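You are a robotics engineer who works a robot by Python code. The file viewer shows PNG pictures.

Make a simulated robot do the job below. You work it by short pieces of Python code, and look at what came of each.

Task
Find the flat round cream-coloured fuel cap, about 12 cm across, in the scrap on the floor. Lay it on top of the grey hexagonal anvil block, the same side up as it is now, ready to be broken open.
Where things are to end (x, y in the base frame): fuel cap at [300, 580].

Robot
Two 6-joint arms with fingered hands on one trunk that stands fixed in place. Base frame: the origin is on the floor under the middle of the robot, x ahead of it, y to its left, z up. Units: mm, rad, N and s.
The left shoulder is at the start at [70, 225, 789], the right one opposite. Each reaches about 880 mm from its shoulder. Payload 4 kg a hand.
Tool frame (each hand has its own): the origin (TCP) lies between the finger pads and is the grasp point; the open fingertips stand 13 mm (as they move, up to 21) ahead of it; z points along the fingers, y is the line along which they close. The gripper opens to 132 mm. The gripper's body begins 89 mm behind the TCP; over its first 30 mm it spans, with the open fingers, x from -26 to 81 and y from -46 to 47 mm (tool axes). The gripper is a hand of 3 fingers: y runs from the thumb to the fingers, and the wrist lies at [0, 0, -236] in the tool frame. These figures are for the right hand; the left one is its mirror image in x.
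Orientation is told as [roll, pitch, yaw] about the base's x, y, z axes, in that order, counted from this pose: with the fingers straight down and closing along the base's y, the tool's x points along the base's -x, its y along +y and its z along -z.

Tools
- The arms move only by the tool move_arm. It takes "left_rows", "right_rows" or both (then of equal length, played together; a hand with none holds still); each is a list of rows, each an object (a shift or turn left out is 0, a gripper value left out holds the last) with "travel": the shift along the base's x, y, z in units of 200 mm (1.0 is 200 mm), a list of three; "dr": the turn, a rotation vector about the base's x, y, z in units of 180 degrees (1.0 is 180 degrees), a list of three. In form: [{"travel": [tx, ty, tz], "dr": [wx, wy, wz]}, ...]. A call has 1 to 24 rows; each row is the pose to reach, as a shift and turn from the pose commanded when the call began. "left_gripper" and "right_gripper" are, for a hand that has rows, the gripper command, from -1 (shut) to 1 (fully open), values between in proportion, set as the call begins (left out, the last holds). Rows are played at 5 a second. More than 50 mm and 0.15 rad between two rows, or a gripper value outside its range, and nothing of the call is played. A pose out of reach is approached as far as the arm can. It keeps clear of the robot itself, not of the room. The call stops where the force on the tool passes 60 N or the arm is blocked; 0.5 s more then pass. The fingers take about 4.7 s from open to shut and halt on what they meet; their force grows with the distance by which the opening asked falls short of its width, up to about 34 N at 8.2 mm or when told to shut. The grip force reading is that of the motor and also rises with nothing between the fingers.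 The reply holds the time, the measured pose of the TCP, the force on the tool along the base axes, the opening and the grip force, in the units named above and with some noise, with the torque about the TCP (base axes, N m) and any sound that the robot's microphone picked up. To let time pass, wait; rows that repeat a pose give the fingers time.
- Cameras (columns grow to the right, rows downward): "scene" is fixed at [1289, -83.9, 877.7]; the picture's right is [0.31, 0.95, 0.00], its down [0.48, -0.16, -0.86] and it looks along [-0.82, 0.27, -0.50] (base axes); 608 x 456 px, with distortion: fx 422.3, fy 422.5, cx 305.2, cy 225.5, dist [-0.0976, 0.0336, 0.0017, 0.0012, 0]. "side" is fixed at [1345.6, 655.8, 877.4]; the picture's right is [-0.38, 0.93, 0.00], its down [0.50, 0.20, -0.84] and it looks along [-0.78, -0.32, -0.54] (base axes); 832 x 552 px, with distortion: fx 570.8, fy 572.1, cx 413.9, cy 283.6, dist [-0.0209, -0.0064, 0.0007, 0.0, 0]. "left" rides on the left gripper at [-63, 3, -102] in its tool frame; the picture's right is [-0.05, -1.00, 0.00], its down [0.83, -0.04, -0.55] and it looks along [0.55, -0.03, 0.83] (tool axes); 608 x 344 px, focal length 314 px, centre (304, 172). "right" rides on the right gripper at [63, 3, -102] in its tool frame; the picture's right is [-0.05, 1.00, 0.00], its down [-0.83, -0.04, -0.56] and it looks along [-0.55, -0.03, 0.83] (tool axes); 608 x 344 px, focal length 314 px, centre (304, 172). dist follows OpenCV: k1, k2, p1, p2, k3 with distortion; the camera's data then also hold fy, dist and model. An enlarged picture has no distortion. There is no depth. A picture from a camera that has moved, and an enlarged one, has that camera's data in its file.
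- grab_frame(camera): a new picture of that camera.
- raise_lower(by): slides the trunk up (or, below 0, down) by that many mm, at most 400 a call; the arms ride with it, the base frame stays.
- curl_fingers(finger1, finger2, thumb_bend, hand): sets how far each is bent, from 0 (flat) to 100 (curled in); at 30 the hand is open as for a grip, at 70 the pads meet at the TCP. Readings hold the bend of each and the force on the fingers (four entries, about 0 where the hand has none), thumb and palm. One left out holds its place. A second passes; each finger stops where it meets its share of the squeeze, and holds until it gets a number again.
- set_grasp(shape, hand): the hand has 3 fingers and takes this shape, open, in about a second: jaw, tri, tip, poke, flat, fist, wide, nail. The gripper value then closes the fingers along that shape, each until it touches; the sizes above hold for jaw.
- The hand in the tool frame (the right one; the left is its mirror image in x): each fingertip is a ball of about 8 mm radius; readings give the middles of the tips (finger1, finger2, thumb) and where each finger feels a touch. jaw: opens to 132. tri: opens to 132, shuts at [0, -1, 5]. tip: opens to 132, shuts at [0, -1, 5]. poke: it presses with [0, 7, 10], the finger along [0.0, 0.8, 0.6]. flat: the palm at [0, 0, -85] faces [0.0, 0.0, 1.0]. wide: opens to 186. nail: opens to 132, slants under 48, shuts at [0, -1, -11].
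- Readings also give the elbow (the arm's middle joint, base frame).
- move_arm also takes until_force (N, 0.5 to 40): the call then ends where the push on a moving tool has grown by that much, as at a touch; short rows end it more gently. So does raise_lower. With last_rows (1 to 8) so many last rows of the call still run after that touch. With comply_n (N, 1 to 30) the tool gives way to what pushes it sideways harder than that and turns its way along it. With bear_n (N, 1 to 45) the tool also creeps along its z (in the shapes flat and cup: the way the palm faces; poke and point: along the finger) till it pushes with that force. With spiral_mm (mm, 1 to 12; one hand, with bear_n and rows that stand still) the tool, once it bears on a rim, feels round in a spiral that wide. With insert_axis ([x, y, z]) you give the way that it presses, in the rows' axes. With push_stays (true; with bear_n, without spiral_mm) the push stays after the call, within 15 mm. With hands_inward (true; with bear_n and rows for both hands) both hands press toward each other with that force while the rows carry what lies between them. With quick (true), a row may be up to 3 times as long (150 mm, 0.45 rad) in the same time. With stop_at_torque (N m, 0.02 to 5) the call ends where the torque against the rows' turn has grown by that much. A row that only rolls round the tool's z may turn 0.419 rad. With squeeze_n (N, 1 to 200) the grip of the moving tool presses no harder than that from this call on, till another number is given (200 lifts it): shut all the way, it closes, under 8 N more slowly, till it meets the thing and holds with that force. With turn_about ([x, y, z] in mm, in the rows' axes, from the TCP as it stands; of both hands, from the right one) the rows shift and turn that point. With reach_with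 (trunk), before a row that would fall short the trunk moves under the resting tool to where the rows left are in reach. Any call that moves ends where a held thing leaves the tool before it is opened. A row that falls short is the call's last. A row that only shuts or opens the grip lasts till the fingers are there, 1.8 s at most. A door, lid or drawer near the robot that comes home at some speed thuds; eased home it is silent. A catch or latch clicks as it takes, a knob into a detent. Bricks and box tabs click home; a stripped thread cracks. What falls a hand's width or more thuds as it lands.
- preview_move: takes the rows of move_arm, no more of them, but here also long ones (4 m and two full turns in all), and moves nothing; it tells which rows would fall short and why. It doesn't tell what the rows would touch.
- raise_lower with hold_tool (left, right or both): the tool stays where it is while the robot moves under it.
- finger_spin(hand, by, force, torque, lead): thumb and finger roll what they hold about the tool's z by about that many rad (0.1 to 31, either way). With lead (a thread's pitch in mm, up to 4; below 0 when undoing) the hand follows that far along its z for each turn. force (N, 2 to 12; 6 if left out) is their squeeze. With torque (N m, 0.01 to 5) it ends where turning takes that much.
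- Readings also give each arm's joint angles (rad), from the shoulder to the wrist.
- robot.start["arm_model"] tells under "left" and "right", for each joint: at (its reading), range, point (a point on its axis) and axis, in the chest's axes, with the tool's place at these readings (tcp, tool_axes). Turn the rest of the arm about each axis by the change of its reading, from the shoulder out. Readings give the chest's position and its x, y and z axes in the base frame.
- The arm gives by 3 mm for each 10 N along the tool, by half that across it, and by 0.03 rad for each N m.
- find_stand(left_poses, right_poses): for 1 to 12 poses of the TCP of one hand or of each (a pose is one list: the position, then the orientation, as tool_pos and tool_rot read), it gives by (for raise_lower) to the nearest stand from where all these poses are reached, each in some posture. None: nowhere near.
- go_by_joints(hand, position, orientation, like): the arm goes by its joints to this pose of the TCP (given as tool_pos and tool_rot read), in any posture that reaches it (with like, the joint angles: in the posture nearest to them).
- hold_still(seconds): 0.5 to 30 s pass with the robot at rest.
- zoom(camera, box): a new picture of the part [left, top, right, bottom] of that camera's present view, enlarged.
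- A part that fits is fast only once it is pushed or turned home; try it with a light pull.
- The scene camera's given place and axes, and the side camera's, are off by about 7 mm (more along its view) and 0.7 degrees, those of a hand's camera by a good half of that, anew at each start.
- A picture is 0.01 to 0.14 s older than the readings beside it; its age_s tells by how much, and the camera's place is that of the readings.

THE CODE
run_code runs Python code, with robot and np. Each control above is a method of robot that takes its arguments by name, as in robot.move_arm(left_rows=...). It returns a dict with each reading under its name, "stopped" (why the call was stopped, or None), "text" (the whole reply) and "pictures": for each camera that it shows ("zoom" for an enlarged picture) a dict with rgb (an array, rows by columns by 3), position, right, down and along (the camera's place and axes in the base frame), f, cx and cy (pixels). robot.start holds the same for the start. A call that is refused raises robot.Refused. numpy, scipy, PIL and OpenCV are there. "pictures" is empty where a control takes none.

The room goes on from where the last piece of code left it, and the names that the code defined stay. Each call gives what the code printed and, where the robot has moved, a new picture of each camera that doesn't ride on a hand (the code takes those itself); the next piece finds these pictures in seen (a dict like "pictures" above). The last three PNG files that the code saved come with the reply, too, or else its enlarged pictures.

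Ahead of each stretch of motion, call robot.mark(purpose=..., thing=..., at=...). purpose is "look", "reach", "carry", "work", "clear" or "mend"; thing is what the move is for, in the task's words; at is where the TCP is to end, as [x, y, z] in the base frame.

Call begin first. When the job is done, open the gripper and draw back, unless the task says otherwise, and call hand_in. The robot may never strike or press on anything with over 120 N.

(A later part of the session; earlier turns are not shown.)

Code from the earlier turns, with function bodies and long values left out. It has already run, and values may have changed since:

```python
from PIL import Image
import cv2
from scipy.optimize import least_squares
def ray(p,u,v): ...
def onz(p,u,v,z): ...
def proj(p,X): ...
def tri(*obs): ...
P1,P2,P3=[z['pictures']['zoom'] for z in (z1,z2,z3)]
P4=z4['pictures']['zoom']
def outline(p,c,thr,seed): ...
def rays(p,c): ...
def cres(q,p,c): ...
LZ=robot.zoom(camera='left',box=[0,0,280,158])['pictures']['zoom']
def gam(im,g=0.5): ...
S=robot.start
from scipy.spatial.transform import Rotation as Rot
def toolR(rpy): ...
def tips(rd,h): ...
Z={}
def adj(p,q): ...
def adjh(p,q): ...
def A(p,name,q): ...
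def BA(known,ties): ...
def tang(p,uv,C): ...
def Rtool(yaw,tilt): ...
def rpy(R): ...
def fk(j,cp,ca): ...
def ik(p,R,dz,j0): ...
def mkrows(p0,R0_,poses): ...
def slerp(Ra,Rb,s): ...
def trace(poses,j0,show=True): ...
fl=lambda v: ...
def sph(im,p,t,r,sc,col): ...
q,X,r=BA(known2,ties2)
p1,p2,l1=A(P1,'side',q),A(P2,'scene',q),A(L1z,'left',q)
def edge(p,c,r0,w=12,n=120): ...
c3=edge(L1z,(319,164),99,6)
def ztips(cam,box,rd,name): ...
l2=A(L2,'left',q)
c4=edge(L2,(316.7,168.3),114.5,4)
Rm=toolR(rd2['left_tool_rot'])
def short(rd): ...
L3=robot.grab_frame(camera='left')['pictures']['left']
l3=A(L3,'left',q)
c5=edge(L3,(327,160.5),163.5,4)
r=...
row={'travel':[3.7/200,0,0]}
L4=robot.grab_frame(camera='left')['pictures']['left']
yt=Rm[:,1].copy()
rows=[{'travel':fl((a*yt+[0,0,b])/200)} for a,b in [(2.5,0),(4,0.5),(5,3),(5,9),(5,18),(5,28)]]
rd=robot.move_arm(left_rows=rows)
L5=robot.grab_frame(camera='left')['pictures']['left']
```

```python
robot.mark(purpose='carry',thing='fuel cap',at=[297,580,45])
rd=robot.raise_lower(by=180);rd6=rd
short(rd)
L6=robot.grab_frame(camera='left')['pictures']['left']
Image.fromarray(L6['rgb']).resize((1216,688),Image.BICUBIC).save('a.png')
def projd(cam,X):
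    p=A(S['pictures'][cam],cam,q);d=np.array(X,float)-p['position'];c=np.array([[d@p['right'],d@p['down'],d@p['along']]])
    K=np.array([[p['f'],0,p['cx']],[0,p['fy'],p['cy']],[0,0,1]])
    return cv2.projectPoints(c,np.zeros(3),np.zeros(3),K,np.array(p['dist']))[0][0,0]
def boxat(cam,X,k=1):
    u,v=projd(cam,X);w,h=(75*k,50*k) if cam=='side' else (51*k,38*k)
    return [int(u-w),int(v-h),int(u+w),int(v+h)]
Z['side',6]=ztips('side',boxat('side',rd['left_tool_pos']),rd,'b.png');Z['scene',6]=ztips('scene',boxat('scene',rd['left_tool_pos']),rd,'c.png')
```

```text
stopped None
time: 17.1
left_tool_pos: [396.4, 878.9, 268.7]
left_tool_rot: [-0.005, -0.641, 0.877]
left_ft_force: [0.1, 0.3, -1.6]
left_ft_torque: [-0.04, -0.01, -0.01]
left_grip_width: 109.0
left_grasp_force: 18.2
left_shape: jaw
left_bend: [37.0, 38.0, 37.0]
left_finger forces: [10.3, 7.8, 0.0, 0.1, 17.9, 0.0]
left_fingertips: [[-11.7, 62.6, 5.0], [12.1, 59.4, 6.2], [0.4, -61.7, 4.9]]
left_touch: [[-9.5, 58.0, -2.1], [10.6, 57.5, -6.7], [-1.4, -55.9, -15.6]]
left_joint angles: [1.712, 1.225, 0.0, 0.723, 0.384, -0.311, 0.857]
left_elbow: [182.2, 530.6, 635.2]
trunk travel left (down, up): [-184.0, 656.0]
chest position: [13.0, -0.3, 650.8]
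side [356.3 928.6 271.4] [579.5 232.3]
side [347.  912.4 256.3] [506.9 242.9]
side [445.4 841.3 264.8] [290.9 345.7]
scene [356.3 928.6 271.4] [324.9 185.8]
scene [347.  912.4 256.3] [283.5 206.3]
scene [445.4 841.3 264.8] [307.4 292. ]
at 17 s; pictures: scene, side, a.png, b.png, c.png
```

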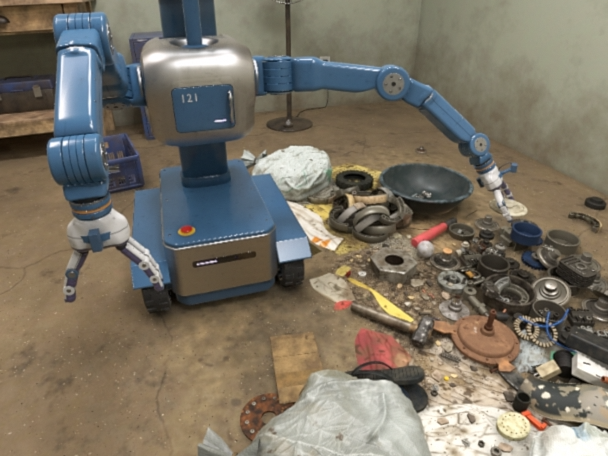

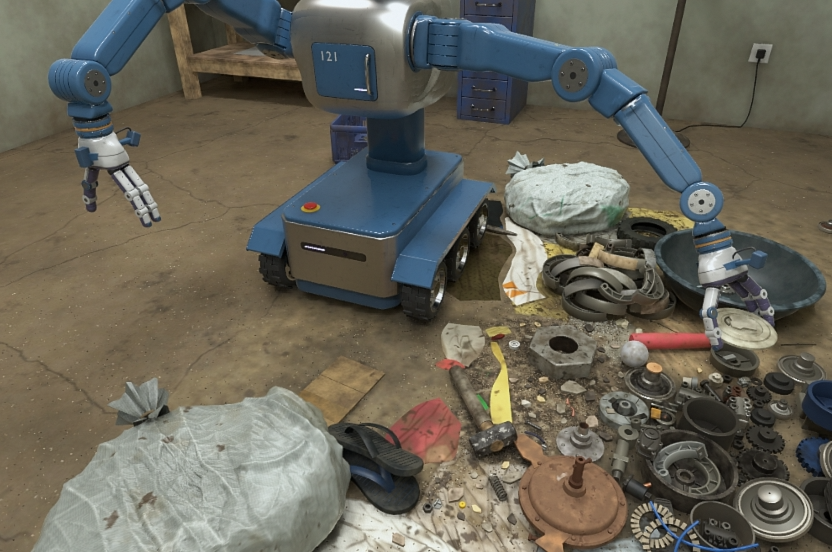

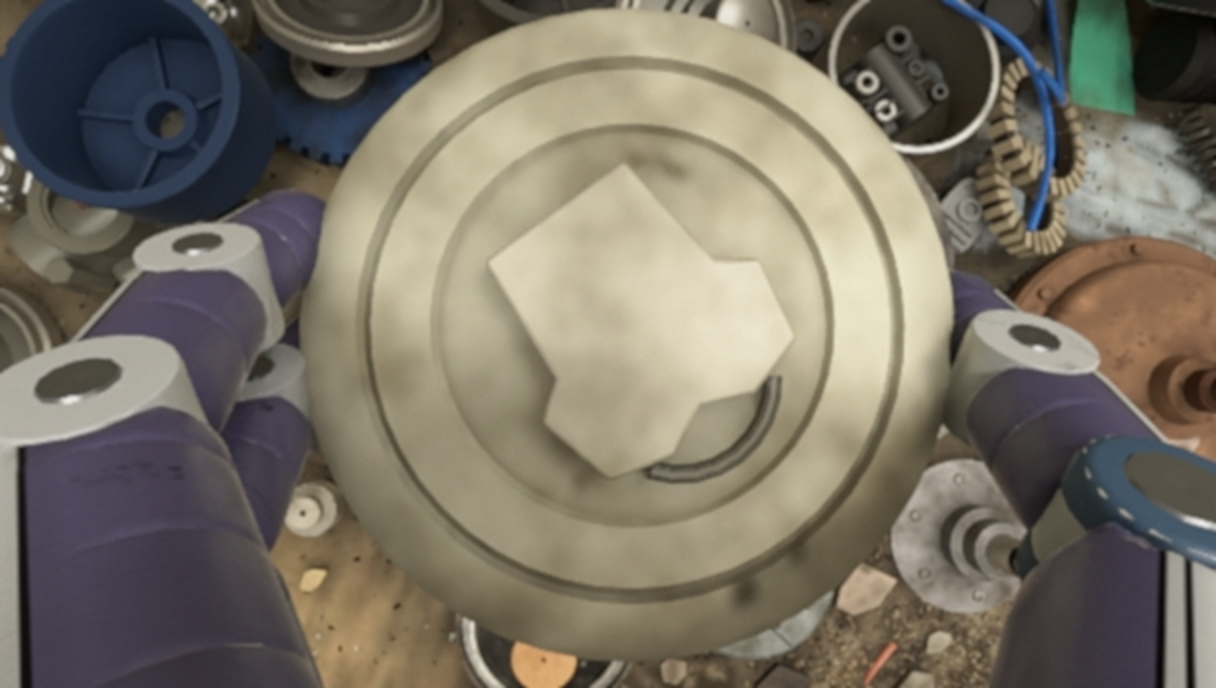

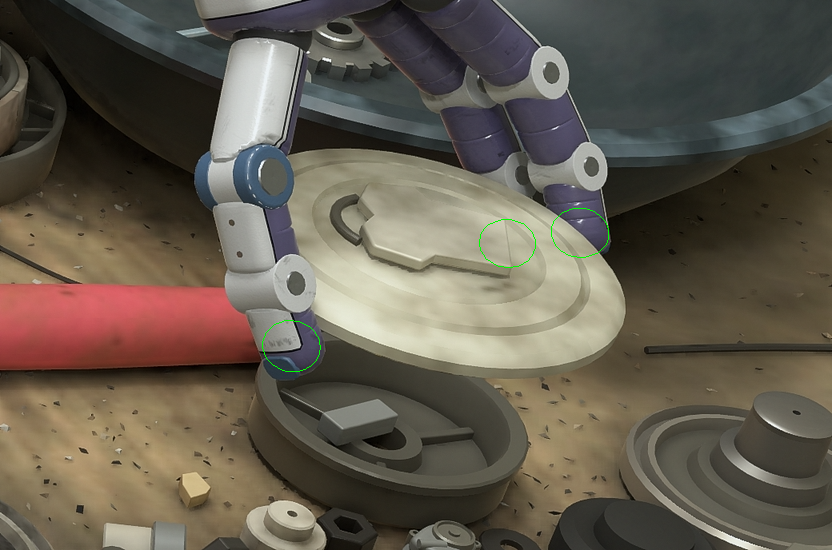

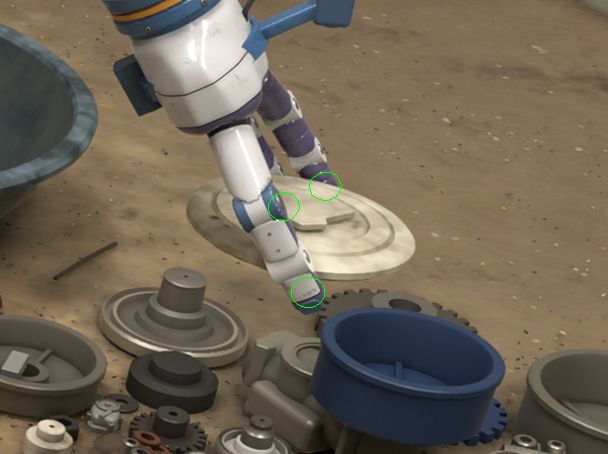

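```python
l6=A(L6,'left',q)
# rim points of the held cap (hand picture at 2x, and the two fixed zooms)
h=np.array([(620,9),(520,25),(430,76),(350,165),(301,330),(335,480),(420,590),(520,643),(640,660),(760,632),(860,565),(925,470),(952,320),(925,205),(850,98),(750,33)])/2-0.25
s6=np.array([(300,152),(350,149),(420,160),(490,184),(600,258),(625,305),(610,345),(560,366),(500,367),(430,354),(360,329)])
e6=np.array([(187,209),(196,186),(215,177),(340,187),(390,211),(415,243),(398,265),(355,273),(250,256),(205,232)])
obs=[(l6,h),(A(Z['side',6],'side',q),s6),(A(Z['scene',6],'scene',q),e6)]
r=least_squares(lambda v:np.concatenate([cres(np.r_[v,58.3],p,c) for p,c in obs]),[396,878,272,0,0],loss='soft_l1',f_scale=0.5);print(r.x,r.fun.std())
p6_,R6=np.array(rd6['left_tool_pos']),toolR(rd6['left_tool_rot'])
n=np.array([r.x[3],r.x[4],1]);n/=np.linalg.norm(n)
capT=R6.T@(r.x[:3]-p6_);nT=R6.T@n;print('cap in tool',capT,nT)
p3,p4,lz=A(P3,'side',q),A(P4,'scene',q),A(LZ,'left',q)
for a,b in [((197,256),(212,267)),((339,348),(357,284)),((526,337),(431,229)),((559,228),(364,153)),((416,139),(232,137)),((243,149),(155,193))]:
    print('top',tri((p3,*a),(p4,*b)))
ho=[(p3,np.array([(298,235),(320,204),(370,195),(430,212),(459,252),(440,285),(390,294),(330,277)])),(p4,np.array([(237,205),(255,183),(290,177),(335,189),(355,214),(340,236),(300,243),(258,231)])),(lz,np.array([(287,235),(315,168),(380,149),(470,182),(535,260),(549,320),(520,385),(460,399),(370,368),(310,305)])/2)]
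r=least_squares(lambda v:np.concatenate([cres(np.r_[v[:3],0,0,v[3]],p,c) for p,c in ho]),[250,575,44,33]);print('hole',r.x,r.fun.std())
```

```text
[393.061 878.322 274.463  -0.001   0.007] 1.2632390369645203
cap in tool [-1.379  2.167 -6.172] [-0.602  0.001 -0.798]
top (array([287.3, 505.3,  42.8]), [np.float64(0.4), np.float64(0.4)])
top (array([329.2, 572.1,  46. ]), [np.float64(0.0), np.float64(0.0)])
top (array([291.4, 641. ,  42.9]), [np.float64(0.4), np.float64(0.4)])
top (array([210.2, 644.3,  41.6]), [np.float64(0.5), np.float64(0.5)])
top (array([170. , 577.3,  41.9]), [np.float64(0.1), np.float64(0.1)])
top (array([208.2, 507.9,  42.4]), [np.float64(1.4), np.float64(1.4)])
hole [253.821 575.054  44.843  33.261] 0.35494281245731746
at 17 s; pictures: none, as the robot has not moved
```

```python
AC=np.array([249.3,574.7]);AZ=43.5
nn=np.array([[np.cos(a),np.sin(a)] for a in np.radians(28.2+60*np.arange(6))])
hexd=lambda P:((np.atleast_2d(P)[:,:2]-AC)@nn.T).max(1)-71
ft=np.array(rd6['left_fingertips']);under=capT-4*nT
def place(xy,yaw,roll):
    R=Rot.from_euler('z',yaw,degrees=True).as_matrix()@Rot.from_euler('x',-roll,degrees=True).as_matrix()@Rtool(0,37)
    n=R@nT;C=np.r_[xy,0];a=np.cross(n,[1,0,0]);a/=np.linalg.norm(a);b=np.cross(n,a)
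    th=np.linspace(0,2*np.pi,180)[:,None]
    D=np.concatenate([C+rr*(np.cos(th)*a+np.sin(th)*b) for rr in np.linspace(2,58.3,40)]);D=D[hexd(D)<-1]
    i=D[:,2].argmin();C[2]=AZ-D[i,2];p=C-R@under
    return p,R,C,D[i,:2]
for yaw in (-10,-18,-25):
  for roll in (0,5,7):
    p,R,C,c=place([296,580],yaw,roll);t=p+ft@R.T;k=p+(ft+[[0,3,-14],[0,5,-18],[0,-3,-14]])@R.T
    print(yaw,roll,p,'com',C[2]-AZ,'contact',c,'tips out',hexd(t),hexd(k),'bottom',t[:,2]-8-AZ)
pP,RP,_,_=place([296,580],-22,6.5)
a=p6_;b=pP+[0,0,32];N=16
def ease(s): return s*s*(3-2*s)
poses=[]
for i in range(1,N+1):
    s=i/N;sr=0.35*ease(s)+0.65*np.sin(s*np.pi/2);sp=ease(s)
    pos=a+(b-a)*sp;pos[2]=a[2]+(b[2]-a[2])*(0.75*sp+0.25*s)
    poses.append((pos,slerp(R6,RP,sr)))
o=trace([(p,R,-138) for p,R in poses]+[(pP,RP,-138)],rd6['left_joint angles'])
print(robot.preview_move(left_rows=mkrows(p6_,R6,poses+[(pP-[0,0,6],RP),(pP+[0,0,100],RP)]))['text'])
```

```text
-10 0 [298.2   577.416  41.241] com -0.5 contact [293.954 638.264] tips out [21.799  5.451 -5.517] [ 17.034   0.03  -12.039] bottom [ -7.211 -22.493 -14.413]
-10 5 [298.175 577.273  46.436] com 4.5 contact [293.954 638.047] tips out [21.727  4.562 -5.416] [ 17.556  -0.096 -12.491] bottom [ -7.484 -22.428  -3.825]
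-10 7 [298.166 577.221  48.517] com 6.5 contact [293.954 637.841] tips out [21.618  4.132 -5.426] [ 17.681  -0.228 -12.649] bottom [ -7.586 -22.364   0.414]
-18 0 [297.819 577.135  41.241] com -0.5 contact [293.954 638.264] tips out [ 26.643  11.677 -13.776] [ 22.977   7.788 -14.444] bottom [ -7.211 -22.493 -14.413]
-18 5 [297.774 576.997  46.436] com 4.5 contact [293.955 638.064] tips out [ 26.558  10.64  -13.711] [ 23.587   7.642 -15.129] bottom [ -7.484 -22.428  -3.825]
-18 7 [297.758 576.947  48.517] com 6.5 contact [293.956 637.874] tips out [ 26.431  10.139 -13.718] [ 23.732   7.487 -15.539] bottom [ -7.586 -22.364   0.414]
-25 0 [297.456 576.935  41.241] com -0.5 contact [293.954 638.264] tips out [ 30.022  16.506 -17.   ] [ 27.377  14.021 -17.562] bottom [ -7.211 -22.493 -14.413]
-25 5 [297.395 576.803  46.436] com 4.5 contact [293.955 638.084] tips out [ 29.928  15.355 -16.75 ] [ 28.054  13.858 -18.218] bottom [ -7.484 -22.428  -3.825]
-25 7 [297.373 576.755  47.517] com 5.5 contact [293.957 637.914] tips out [ 29.787  14.799 -16.775] [ 28.215  13.687 -18.61 ] bottom [ -8.586 -23.364  -0.586]
[395. 876. 264.] -138 [ 1.53  1.17  0.    0.61  0.68 -0.43  0.65] 0.0 [194. 522. 616.]
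[392. 866. 257.] -138 [ 1.5   1.18  0.    0.62  0.82 -0.49  0.46] 0.0 [189. 523. 613.]
[387. 851. 247.] -138 [ 1.5   1.2   0.    0.66  0.91 -0.54  0.27] 0.0 [184. 525. 614.]
[381. 832. 235.] -138 [ 1.52  1.22  0.    0.71  0.98 -0.58  0.09] 0.0 [178. 528. 615.]
[373. 809. 221.] -138 [ 1.52  1.24  0.    0.77  1.03 -0.63 -0.08] 0.0 [172. 530. 616.]
[365. 783. 206.] -138 [ 1.51  1.25  0.    0.83  1.08 -0.68 -0.24] 0.0 [168. 531. 616.]
[356. 756. 190.] -138 [ 1.49  1.26  0.    0.89  1.13 -0.73 -0.38] 0.0 [167. 531. 613.]
[347. 728. 174.] -138 [ 1.45  1.24  0.    0.93  1.18 -0.79 -0.52] 0.0 [169. 530. 609.]
[338. 700. 158.] -138 [ 1.39  1.22  0.    0.97  1.24 -0.84 -0.64] 0.0 [174. 528. 602.]
[329. 672. 142.] -138 [ 1.34  1.19  0.    1.01  1.29 -0.89 -0.75] 0.0 [180. 524. 594.]
[320. 647. 127.] -138 [ 1.28  1.15  0.    1.03  1.34 -0.94 -0.85] 0.0 [187. 519. 585.]
[313. 624. 113.] -138 [ 1.23  1.11  0.    1.05  1.38 -0.97 -0.93] 0.0 [194. 514. 575.]
[307. 605. 101.] -138 [ 1.18  1.08  0.    1.07  1.42 -1.01 -0.99] 0.0 [200. 509. 566.]
[302. 590.  92.] -138 [ 1.14  1.05  0.    1.07  1.45 -1.03 -1.04] 0.0 [204. 504. 557.]
[299. 580.  84.] -138 [ 1.11  1.02  0.    1.07  1.48 -1.05 -1.06] 0.0 [208. 499. 549.]
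[298. 577.  79.] -138 [ 1.09  1.    0.    1.06  1.5  -1.06 -1.07] 0.0 [209. 497. 544.]
[298. 577.  47.] -138 [ 0.88  0.89  0.    0.88  1.66 -1.13 -1.01] 0.0 [208. 475. 499.]
every row is in reach
left fingertips at the last pose, as now bent (base frame): [[333.0, 631.0, 145.0], [314.0, 634.0, 130.0], [277.0, 519.0, 151.0]]
at 17 s; pictures: scene, side
```

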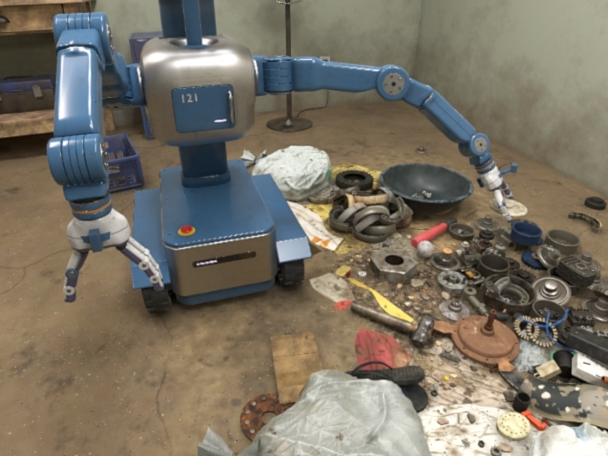

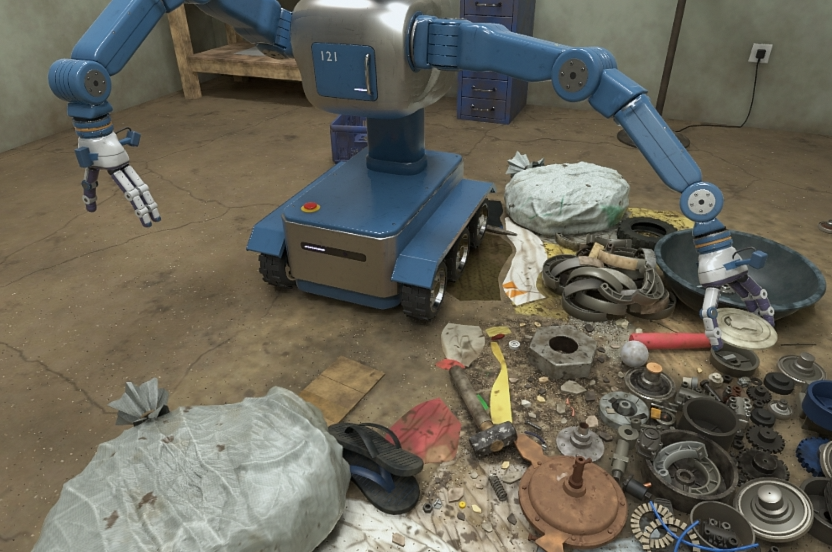

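```python
pP,RP,_,_=place([294,580],-25,6.5)
a=p6_;b=pP+[0,0,25];poses=[]
for i in range(1,N+1):
    s=i/N;sr=0.35*ease(s)+0.65*np.sin(s*np.pi/2);sp=ease(s)
    pos=a+(b-a)*sp;pos[2]=a[2]+(b[2]-a[2])*(0.75*sp+0.25*s)
    poses.append((pos,slerp(R6,RP,sr)))
rows=mkrows(p6_,R6,poses)
t=robot.preview_move(left_rows=rows+mkrows(p6_,R6,[(pP-[0,0,6],RP)]))['text'];print(t)
if t.startswith('every'):
    robot.mark(purpose='carry',thing='fuel cap',at=fl(pP))
    rd=robot.move_arm(left_rows=rows);rd7=rd
    short(rd);print(b,rpy(RP))
    L7=robot.grab_frame(camera='left')['pictures']['left']
    Image.fromarray(L7['rgb']).resize((1216,688),Image.BICUBIC).save('a.png')
    Z['side',7]=ztips('side',boxat('side',[280,580,60]),rd,'b.png');Z['scene',7]=ztips('scene',boxat('scene',[280,580,60]),rd,'c.png')
```

```text
every row is in reach
left fingertips at the last pose, as now bent (base frame): [[334.0, 629.0, 39.0], [315.0, 633.0, 24.0], [272.0, 520.0, 45.0]]
stopped None
time: 20.9
left_tool_pos: [295.1, 575.9, 72.5]
left_tool_rot: [-0.136, -0.644, -0.35]
left_ft_force: [0.6, 0.0, -2.9]
left_ft_torque: [0.01, 0.03, -0.04]
left_grip_width: 107.8
left_grasp_force: 17.7
left_shape: jaw
left_bend: [37.0, 39.0, 37.0]
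left_finger forces: [10.8, 7.6, 0.1, 0.0, 18.1, 0.1]
left_fingertips: [[-12.1, 62.5, 5.2], [11.7, 59.3, 4.8], [0.4, -61.7, 4.9]]
left_touch: [[-10.0, 58.0, -1.7], [9.4, 57.1, -7.1], [-2.4, -56.6, -14.6]]
left_joint angles: [1.045, 0.991, 0.0, 1.025, 1.506, -1.103, -1.1]
left_elbow: [204.4, 494.5, 537.2]
left joints allow a turn about the tool's z of: [1.92, -4.014]
trunk travel left (down, up): [-184.0, 656.0]
chest position: [13.0, -0.4, 650.9]
[295.378 576.767  72.497] [-0.142 -0.641 -0.351]
side [332.9 627.3  68.9] [518.8 364.8]
side [313.5 631.1  55.2] [530.5 363.7]
side [271.6 518.7  75.1] [277.7 202.1]
scene [332.9 627.3  68.9] [427.6 250.6]
scene [313.5 631.1  55.2] [412. 250.]
scene [271.6 518.7  75.1] [203.9 215.8]
at 21 s; pictures: scene, side, a.png, b.png, c.png
```

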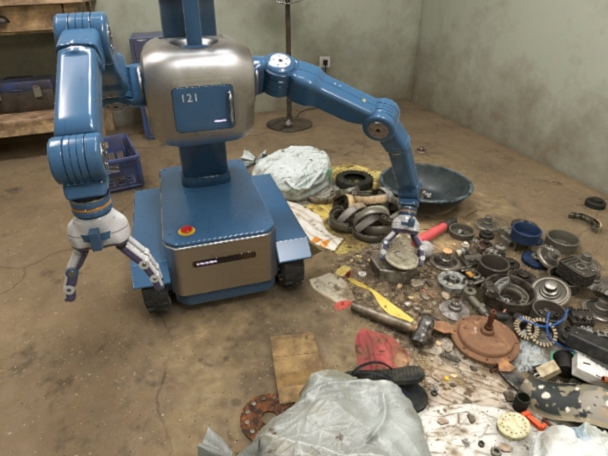

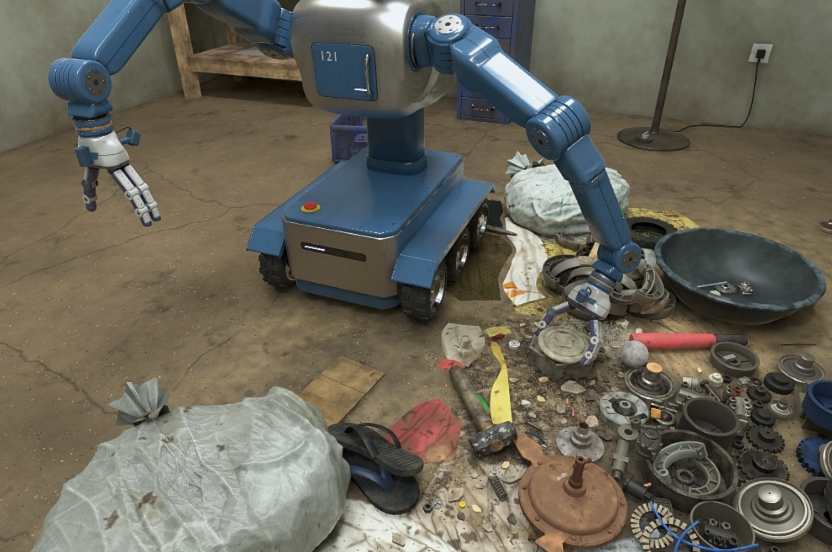

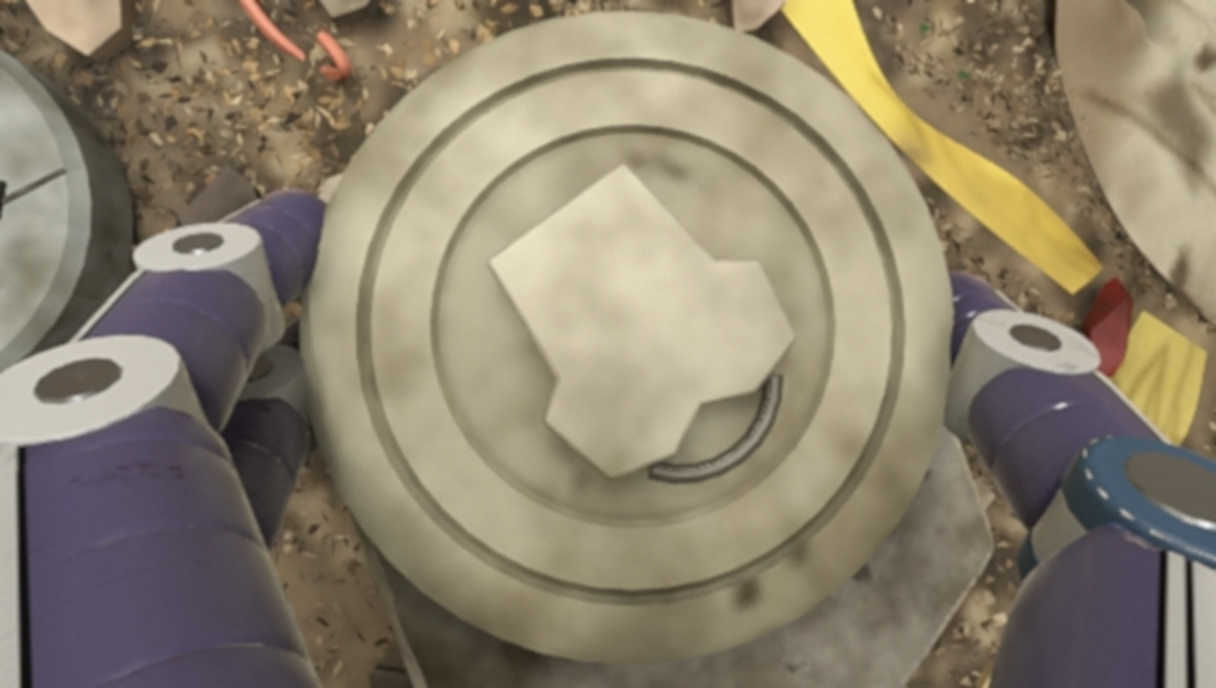

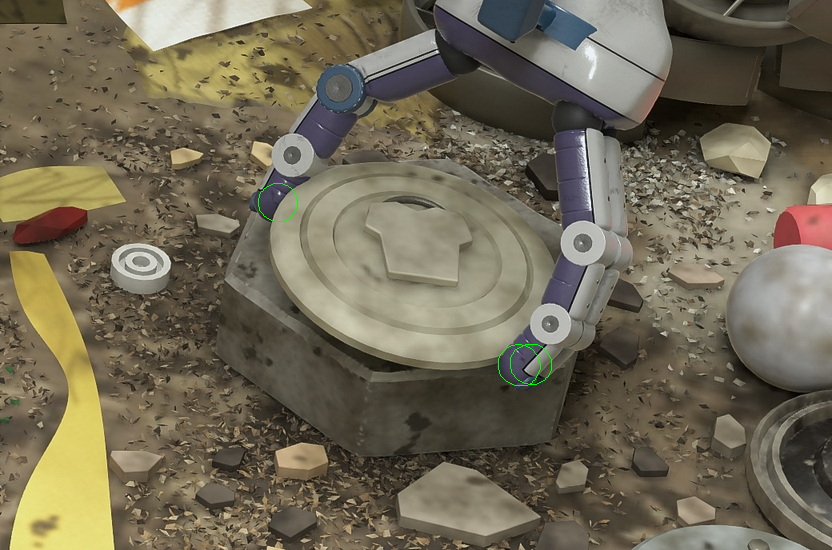

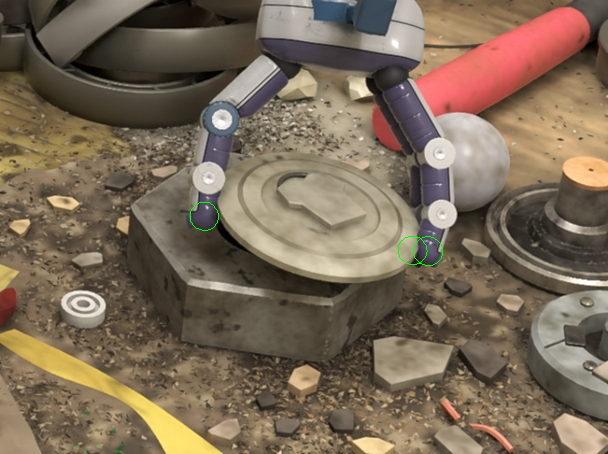

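```python
robot.mark(purpose='carry',thing='fuel cap',at=fl(pP))
rows=[{'travel':[0,0,-d/200]} for d in (3,7,11,14,17,19,21,22.5,24,25.5,27,28.5,30,31.5)]
rd=robot.move_arm(left_rows=rows,until_force=2.5);rd8=rd
short(rd)
L8=robot.grab_frame(camera='left')['pictures']['left']
Image.fromarray(L8['rgb']).resize((1216,688),Image.BICUBIC).save('a.png')
Z['side',8]=ztips('side',boxat('side',[280,580,60]),rd,'b.png');Z['scene',8]=ztips('scene',boxat('scene',[280,580,60]),rd,'c.png')
```

```text
stopped stopped in row 5 (left hand): the force on the tool changed by as much as was asked; the commanded pose now lies on the row's line, as far along as the tool got
time: 22.4
left_tool_pos: [295.1, 577.3, 59.7]
left_tool_rot: [-0.137, -0.64, -0.35]
left_ft_force: [1.0, -0.3, -2.4]
left_ft_torque: [0.0, -0.04, 0.01]
left_grip_width: 107.0
left_grasp_force: 17.9
left_shape: jaw
left_bend: [37.0, 39.0, 37.0]
left_finger forces: [11.3, 7.7, 0.0, 0.0, 18.3, 0.0]
left_fingertips: [[-12.1, 62.5, 5.2], [12.1, 58.2, 5.2], [0.4, -61.7, 4.9]]
left_touch: [[-9.7, 58.2, -0.4], [10.1, 57.6, -8.5], [-2.2, -56.8, -14.8]]
left_joint angles: [0.969, 0.948, 0.0, 0.96, 1.569, -1.133, -1.077]
left_elbow: [210.7, 486.9, 519.8]
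left joints allow a turn about the tool's z of: [1.92, -4.014]
trunk travel left (down, up): [-185.0, 655.0]
chest position: [13.0, -0.4, 650.8]
stopped in row 5 (left hand): the force on the tool changed by as much as was asked; the commanded pose now lies on the row's line, as far along as the tool got
side [332.9 628.7  55.9] [517.5 390.8]
side [312.9 631.4  42. ] [526.7 388.4]
side [271.6 520.1  62.3] [277.8 226.9]
scene [332.9 628.7  55.9] [426.6 268.9]
scene [312.9 631.4  42. ] [408.9 268.2]
scene [271.6 520.1  62.3] [204.  233.7]
at 22 s; pictures: scene, side, a.png, b.png, c.png
```

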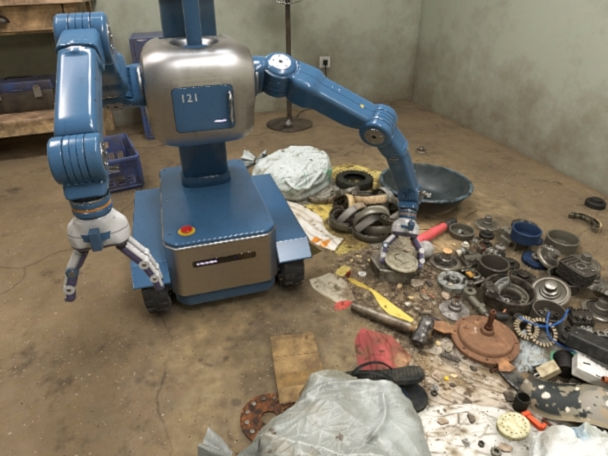

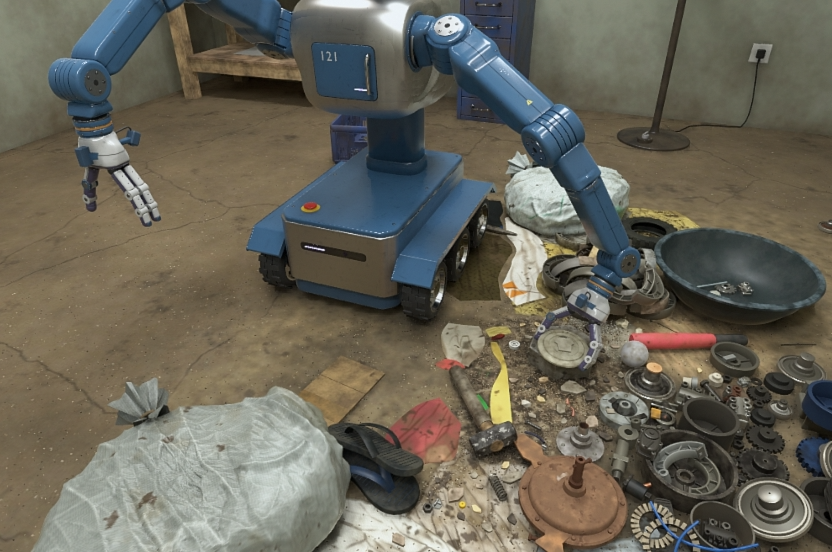

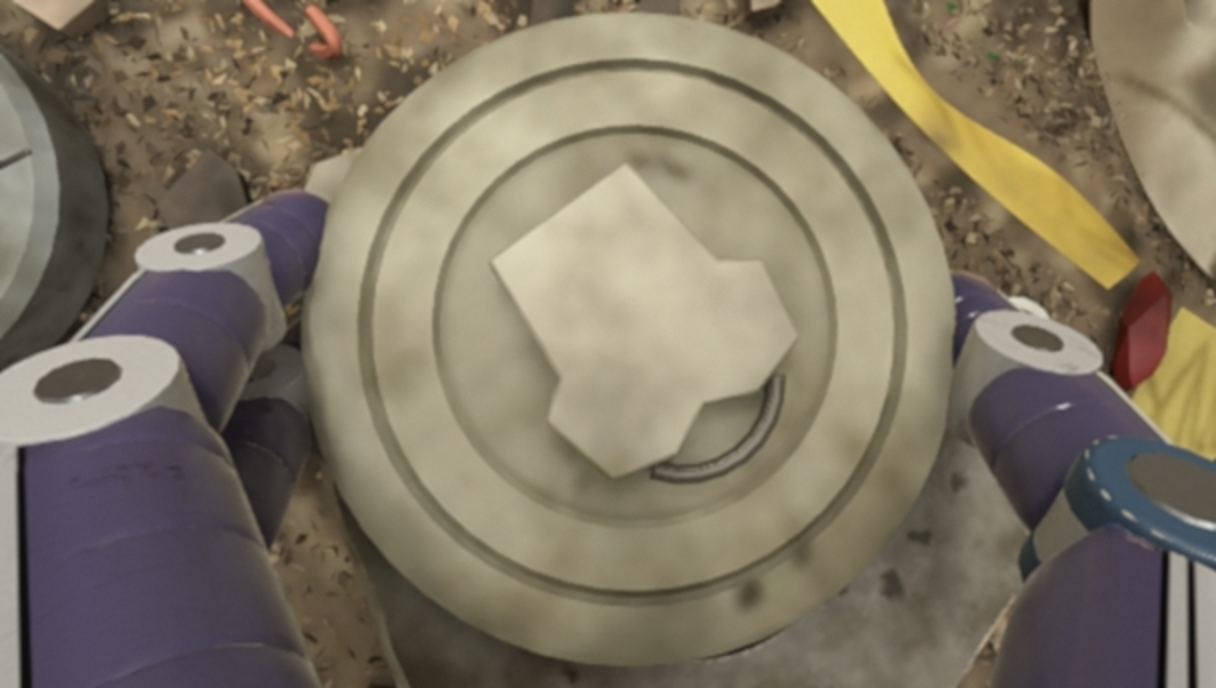

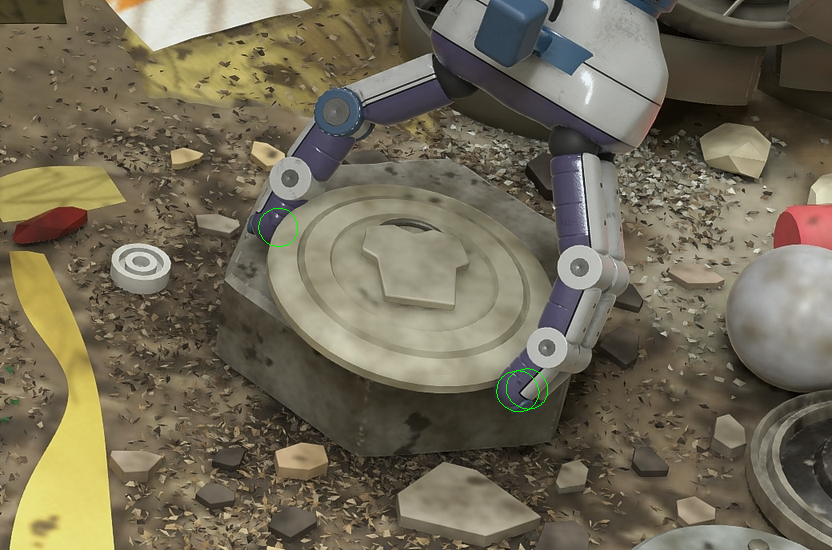

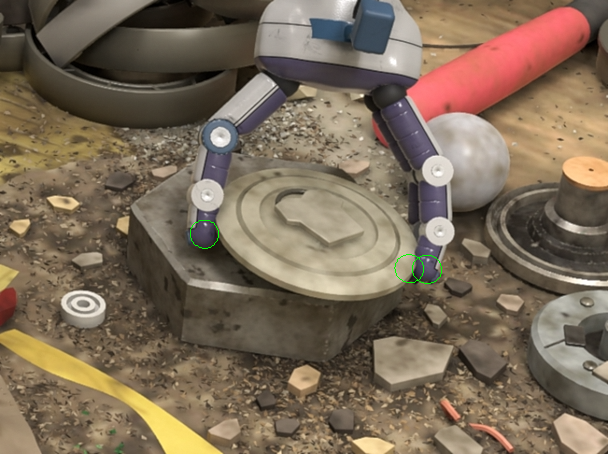

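```python
robot.mark(purpose='carry',thing='fuel cap',at=fl(pP))
rows=[{'travel':[0,0,-d/200]} for d in np.arange(1,17)*1.0]
rd=robot.move_arm(left_rows=rows,until_force=3.5);rd9=rd
short(rd)
L9=robot.grab_frame(camera='left')['pictures']['left']
Image.fromarray(L9['rgb']).resize((1216,688),Image.BICUBIC).save('a.png')
Z['side',9]=ztips('side',boxat('side',[280,580,60]),rd,'b.png');Z['scene',9]=ztips('scene',boxat('scene',[280,580,60]),rd,'c.png')
```

```text
stopped stopped in row 4 (left hand): the force on the tool changed by as much as was asked; the commanded pose now lies on the row's line, as far along as the tool got
time: 23.7
left_tool_pos: [296.9, 576.6, 59.8]
left_tool_rot: [-0.137, -0.64, -0.35]
left_ft_force: [-0.4, 0.5, -2.8]
left_ft_torque: [-0.01, -0.03, 0.0]
left_grip_width: 107.0
left_grasp_force: 18.1
left_shape: jaw
left_bend: [37.0, 39.0, 37.0]
left_finger forces: [11.2, 7.6, 0.1, 0.0, 18.3, 0.1]
left_fingertips: [[-12.1, 62.5, 5.2], [12.1, 58.2, 5.2], [0.4, -61.7, 4.9]]
left_touch: [[-10.0, 58.2, -1.7], [10.2, 56.7, -8.1], [-1.7, -57.0, -14.3]]
left_joint angles: [0.969, 0.946, 0.0, 0.956, 1.569, -1.131, -1.075]
left_elbow: [210.7, 486.9, 519.8]
left joints allow a turn about the tool's z of: [1.92, -4.014]
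trunk travel left (down, up): [-185.0, 655.0]
chest position: [13.0, -0.4, 650.8]
stopped in row 4 (left hand): the force on the tool changed by as much as was asked; the commanded pose now lies on the row's line, as far along as the tool got
side [334.7 628.   56. ] [515. 393.]
side [314.7 630.7  42.1] [524.3 390.6]
side [273.4 519.4  62.4] [275.2 228.8]
scene [334.7 628.   56. ] [427.2 270.8]
scene [314.7 630.7  42.1] [409.5 270. ]
scene [273.4 519.4  62.4] [204.3 235.6]
at 24 s; pictures: scene, side, a.png, b.png, c.png
```

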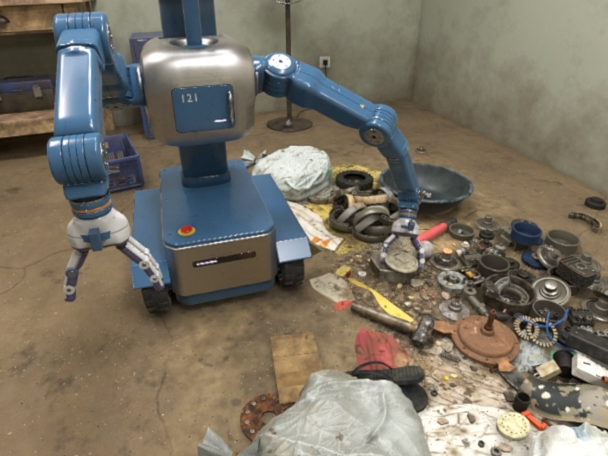

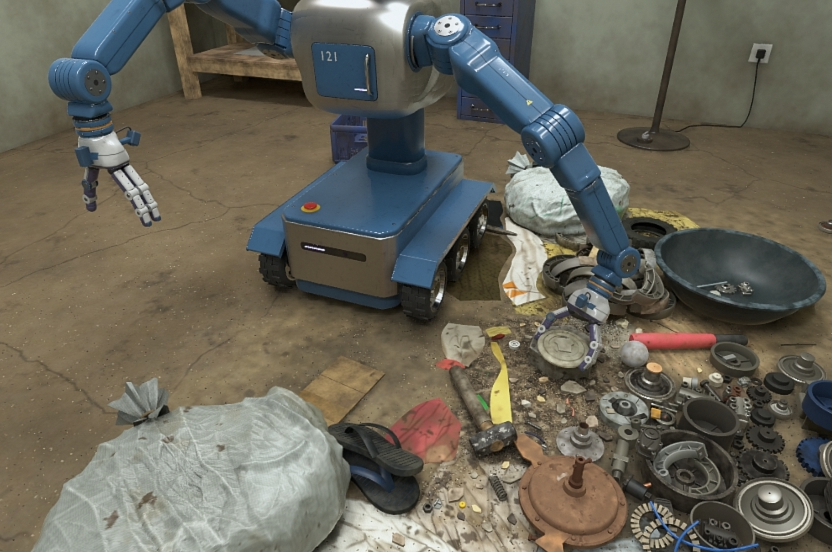

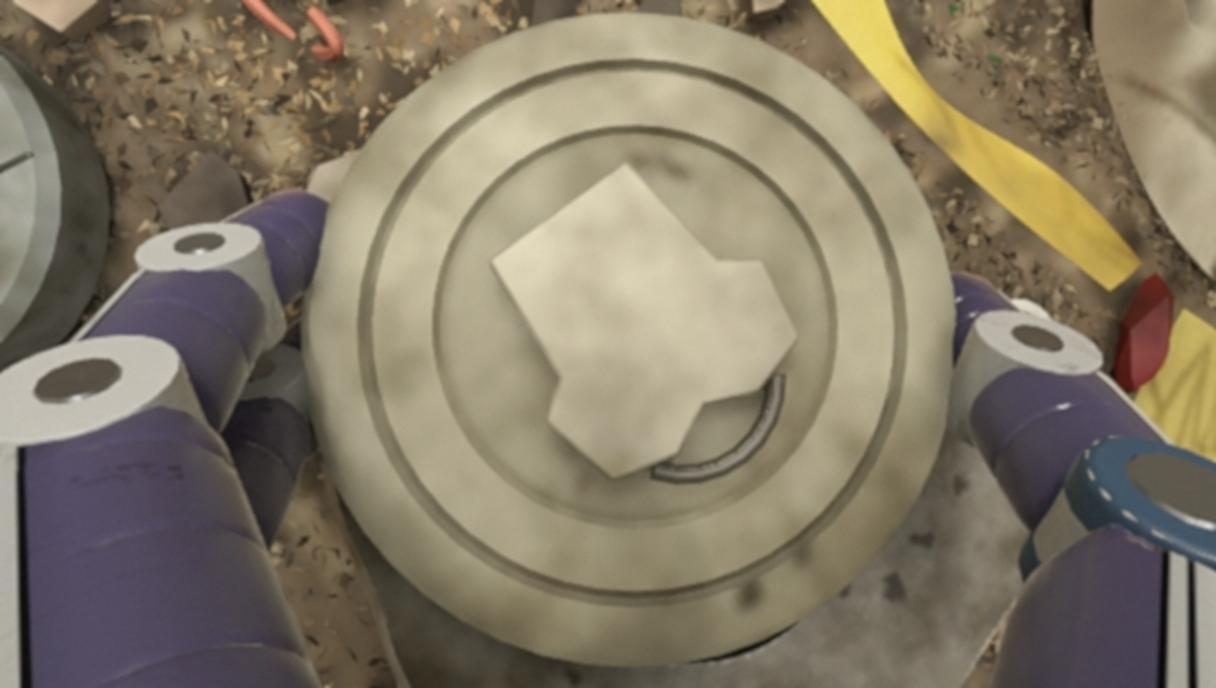

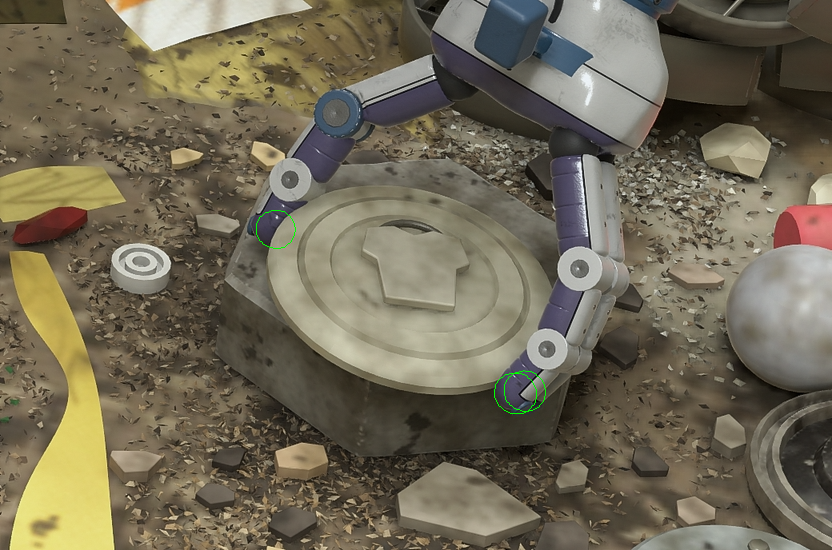

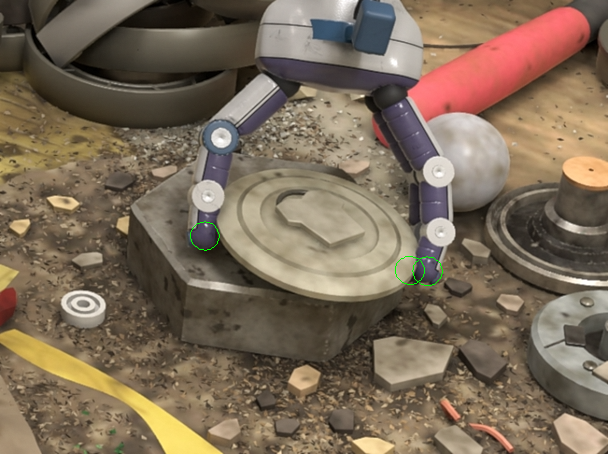

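```python
D1=robot.zoom(camera='side',box=[640,360,780,460])['pictures']['zoom']
D2=robot.zoom(camera='scene',box=[440,225,545,300])['pictures']['zoom']
Image.fromarray(gam(D1['rgb'],.6)).save('a.png');Image.fromarray(gam(D2['rgb'],.6)).resize((1216,908),Image.BICUBIC).save('b.png')
Image.fromarray(gam(Z['scene',6]['rgb'],.7)[150:330,160:440]).resize((1120,720),Image.BICUBIC).save('c.png')
```

```text
at 24 s; pictures: a.png, b.png, c.png
```

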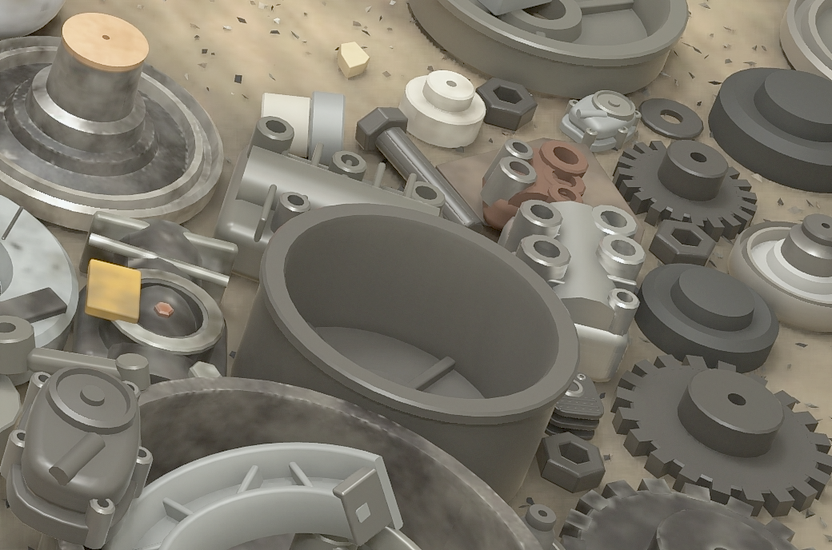

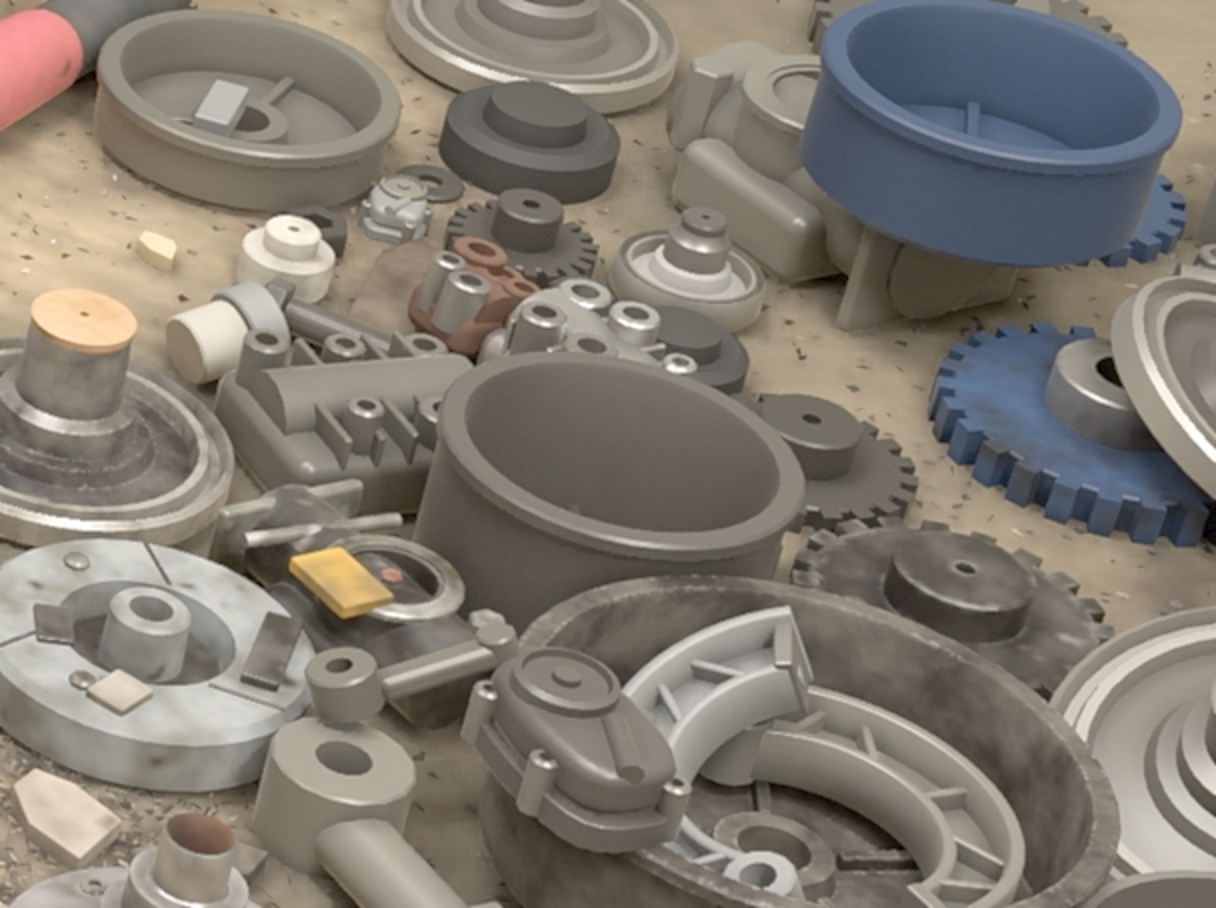

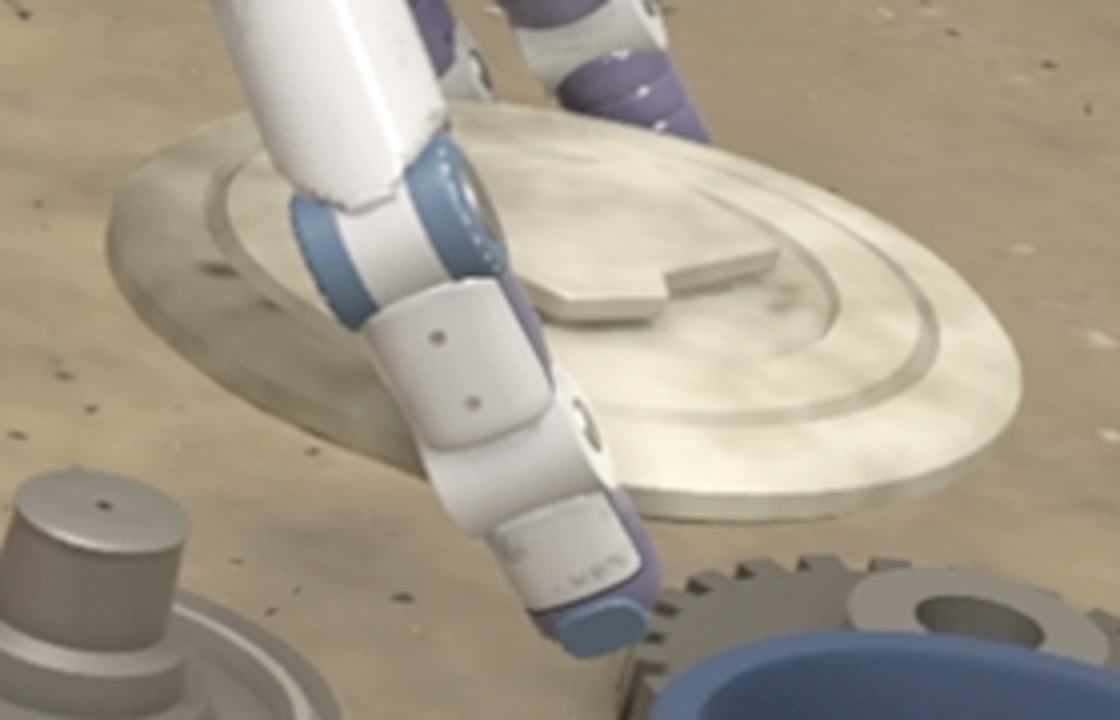

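```python
d1=np.array([(283,270),(300,235),(370,215),(450,228),(520,275),(555,340),(535,380),(470,397),(390,383),(315,332)])
d2=np.array([(464,422),(490,382),(570,364),(660,378),(740,420),(780,475),(750,515),(670,530),(570,514),(490,470)])/2
r=least_squares(lambda v:np.concatenate([cres(np.r_[v[:3],0,0,v[3]],p,c) for p,c in [(A(D1,'side',q),d1),(A(D2,'scene',q),d2)]]),[393,884,60,44]);print('drum',r.x,r.fun.std())
R9=toolR(rd9['left_tool_rot']);p9=np.array([295.8,576.7,59.3])
print('cap',p9+R9@capT,R9@nT)
for t in rd9['left_touch']: print('touch',p9+R9@np.array(t),(np.array(t)-capT)@nT)
l9=A(L9,'left',q)
for uv in [(345,520),(405,685),(1015,555),(1010,590),(950,685),(740,652)]:
    X=onz(l9,uv[0]/2,uv[1]/2,44);print(X,hexd(X))
```

```text
drum [392.164 883.985  60.593  44.69 ] 0.9312023960165756
cap [294.6   580.32   64.791] [0.048 0.1   0.994]
touch [326.698 627.044  60.247] 1.6797754923629846
touch [307.597 633.365  53.434] -5.376716286358208
touch [266.074 529.519  77.922] 6.619917021428684
[282.417 643.259  44.   ] [-1.434]
[247.598 644.733  44.   ] [-1.055]
[214.521 512.221  44.   ] [-7.46]
[207.857 516.622  44.   ] [-7.031]
[195.13 538.71  44.  ] [-6.253]
[223.223 579.962  44.   ] [-46.065]
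at 24 s; pictures: none, as the robot has not moved
```

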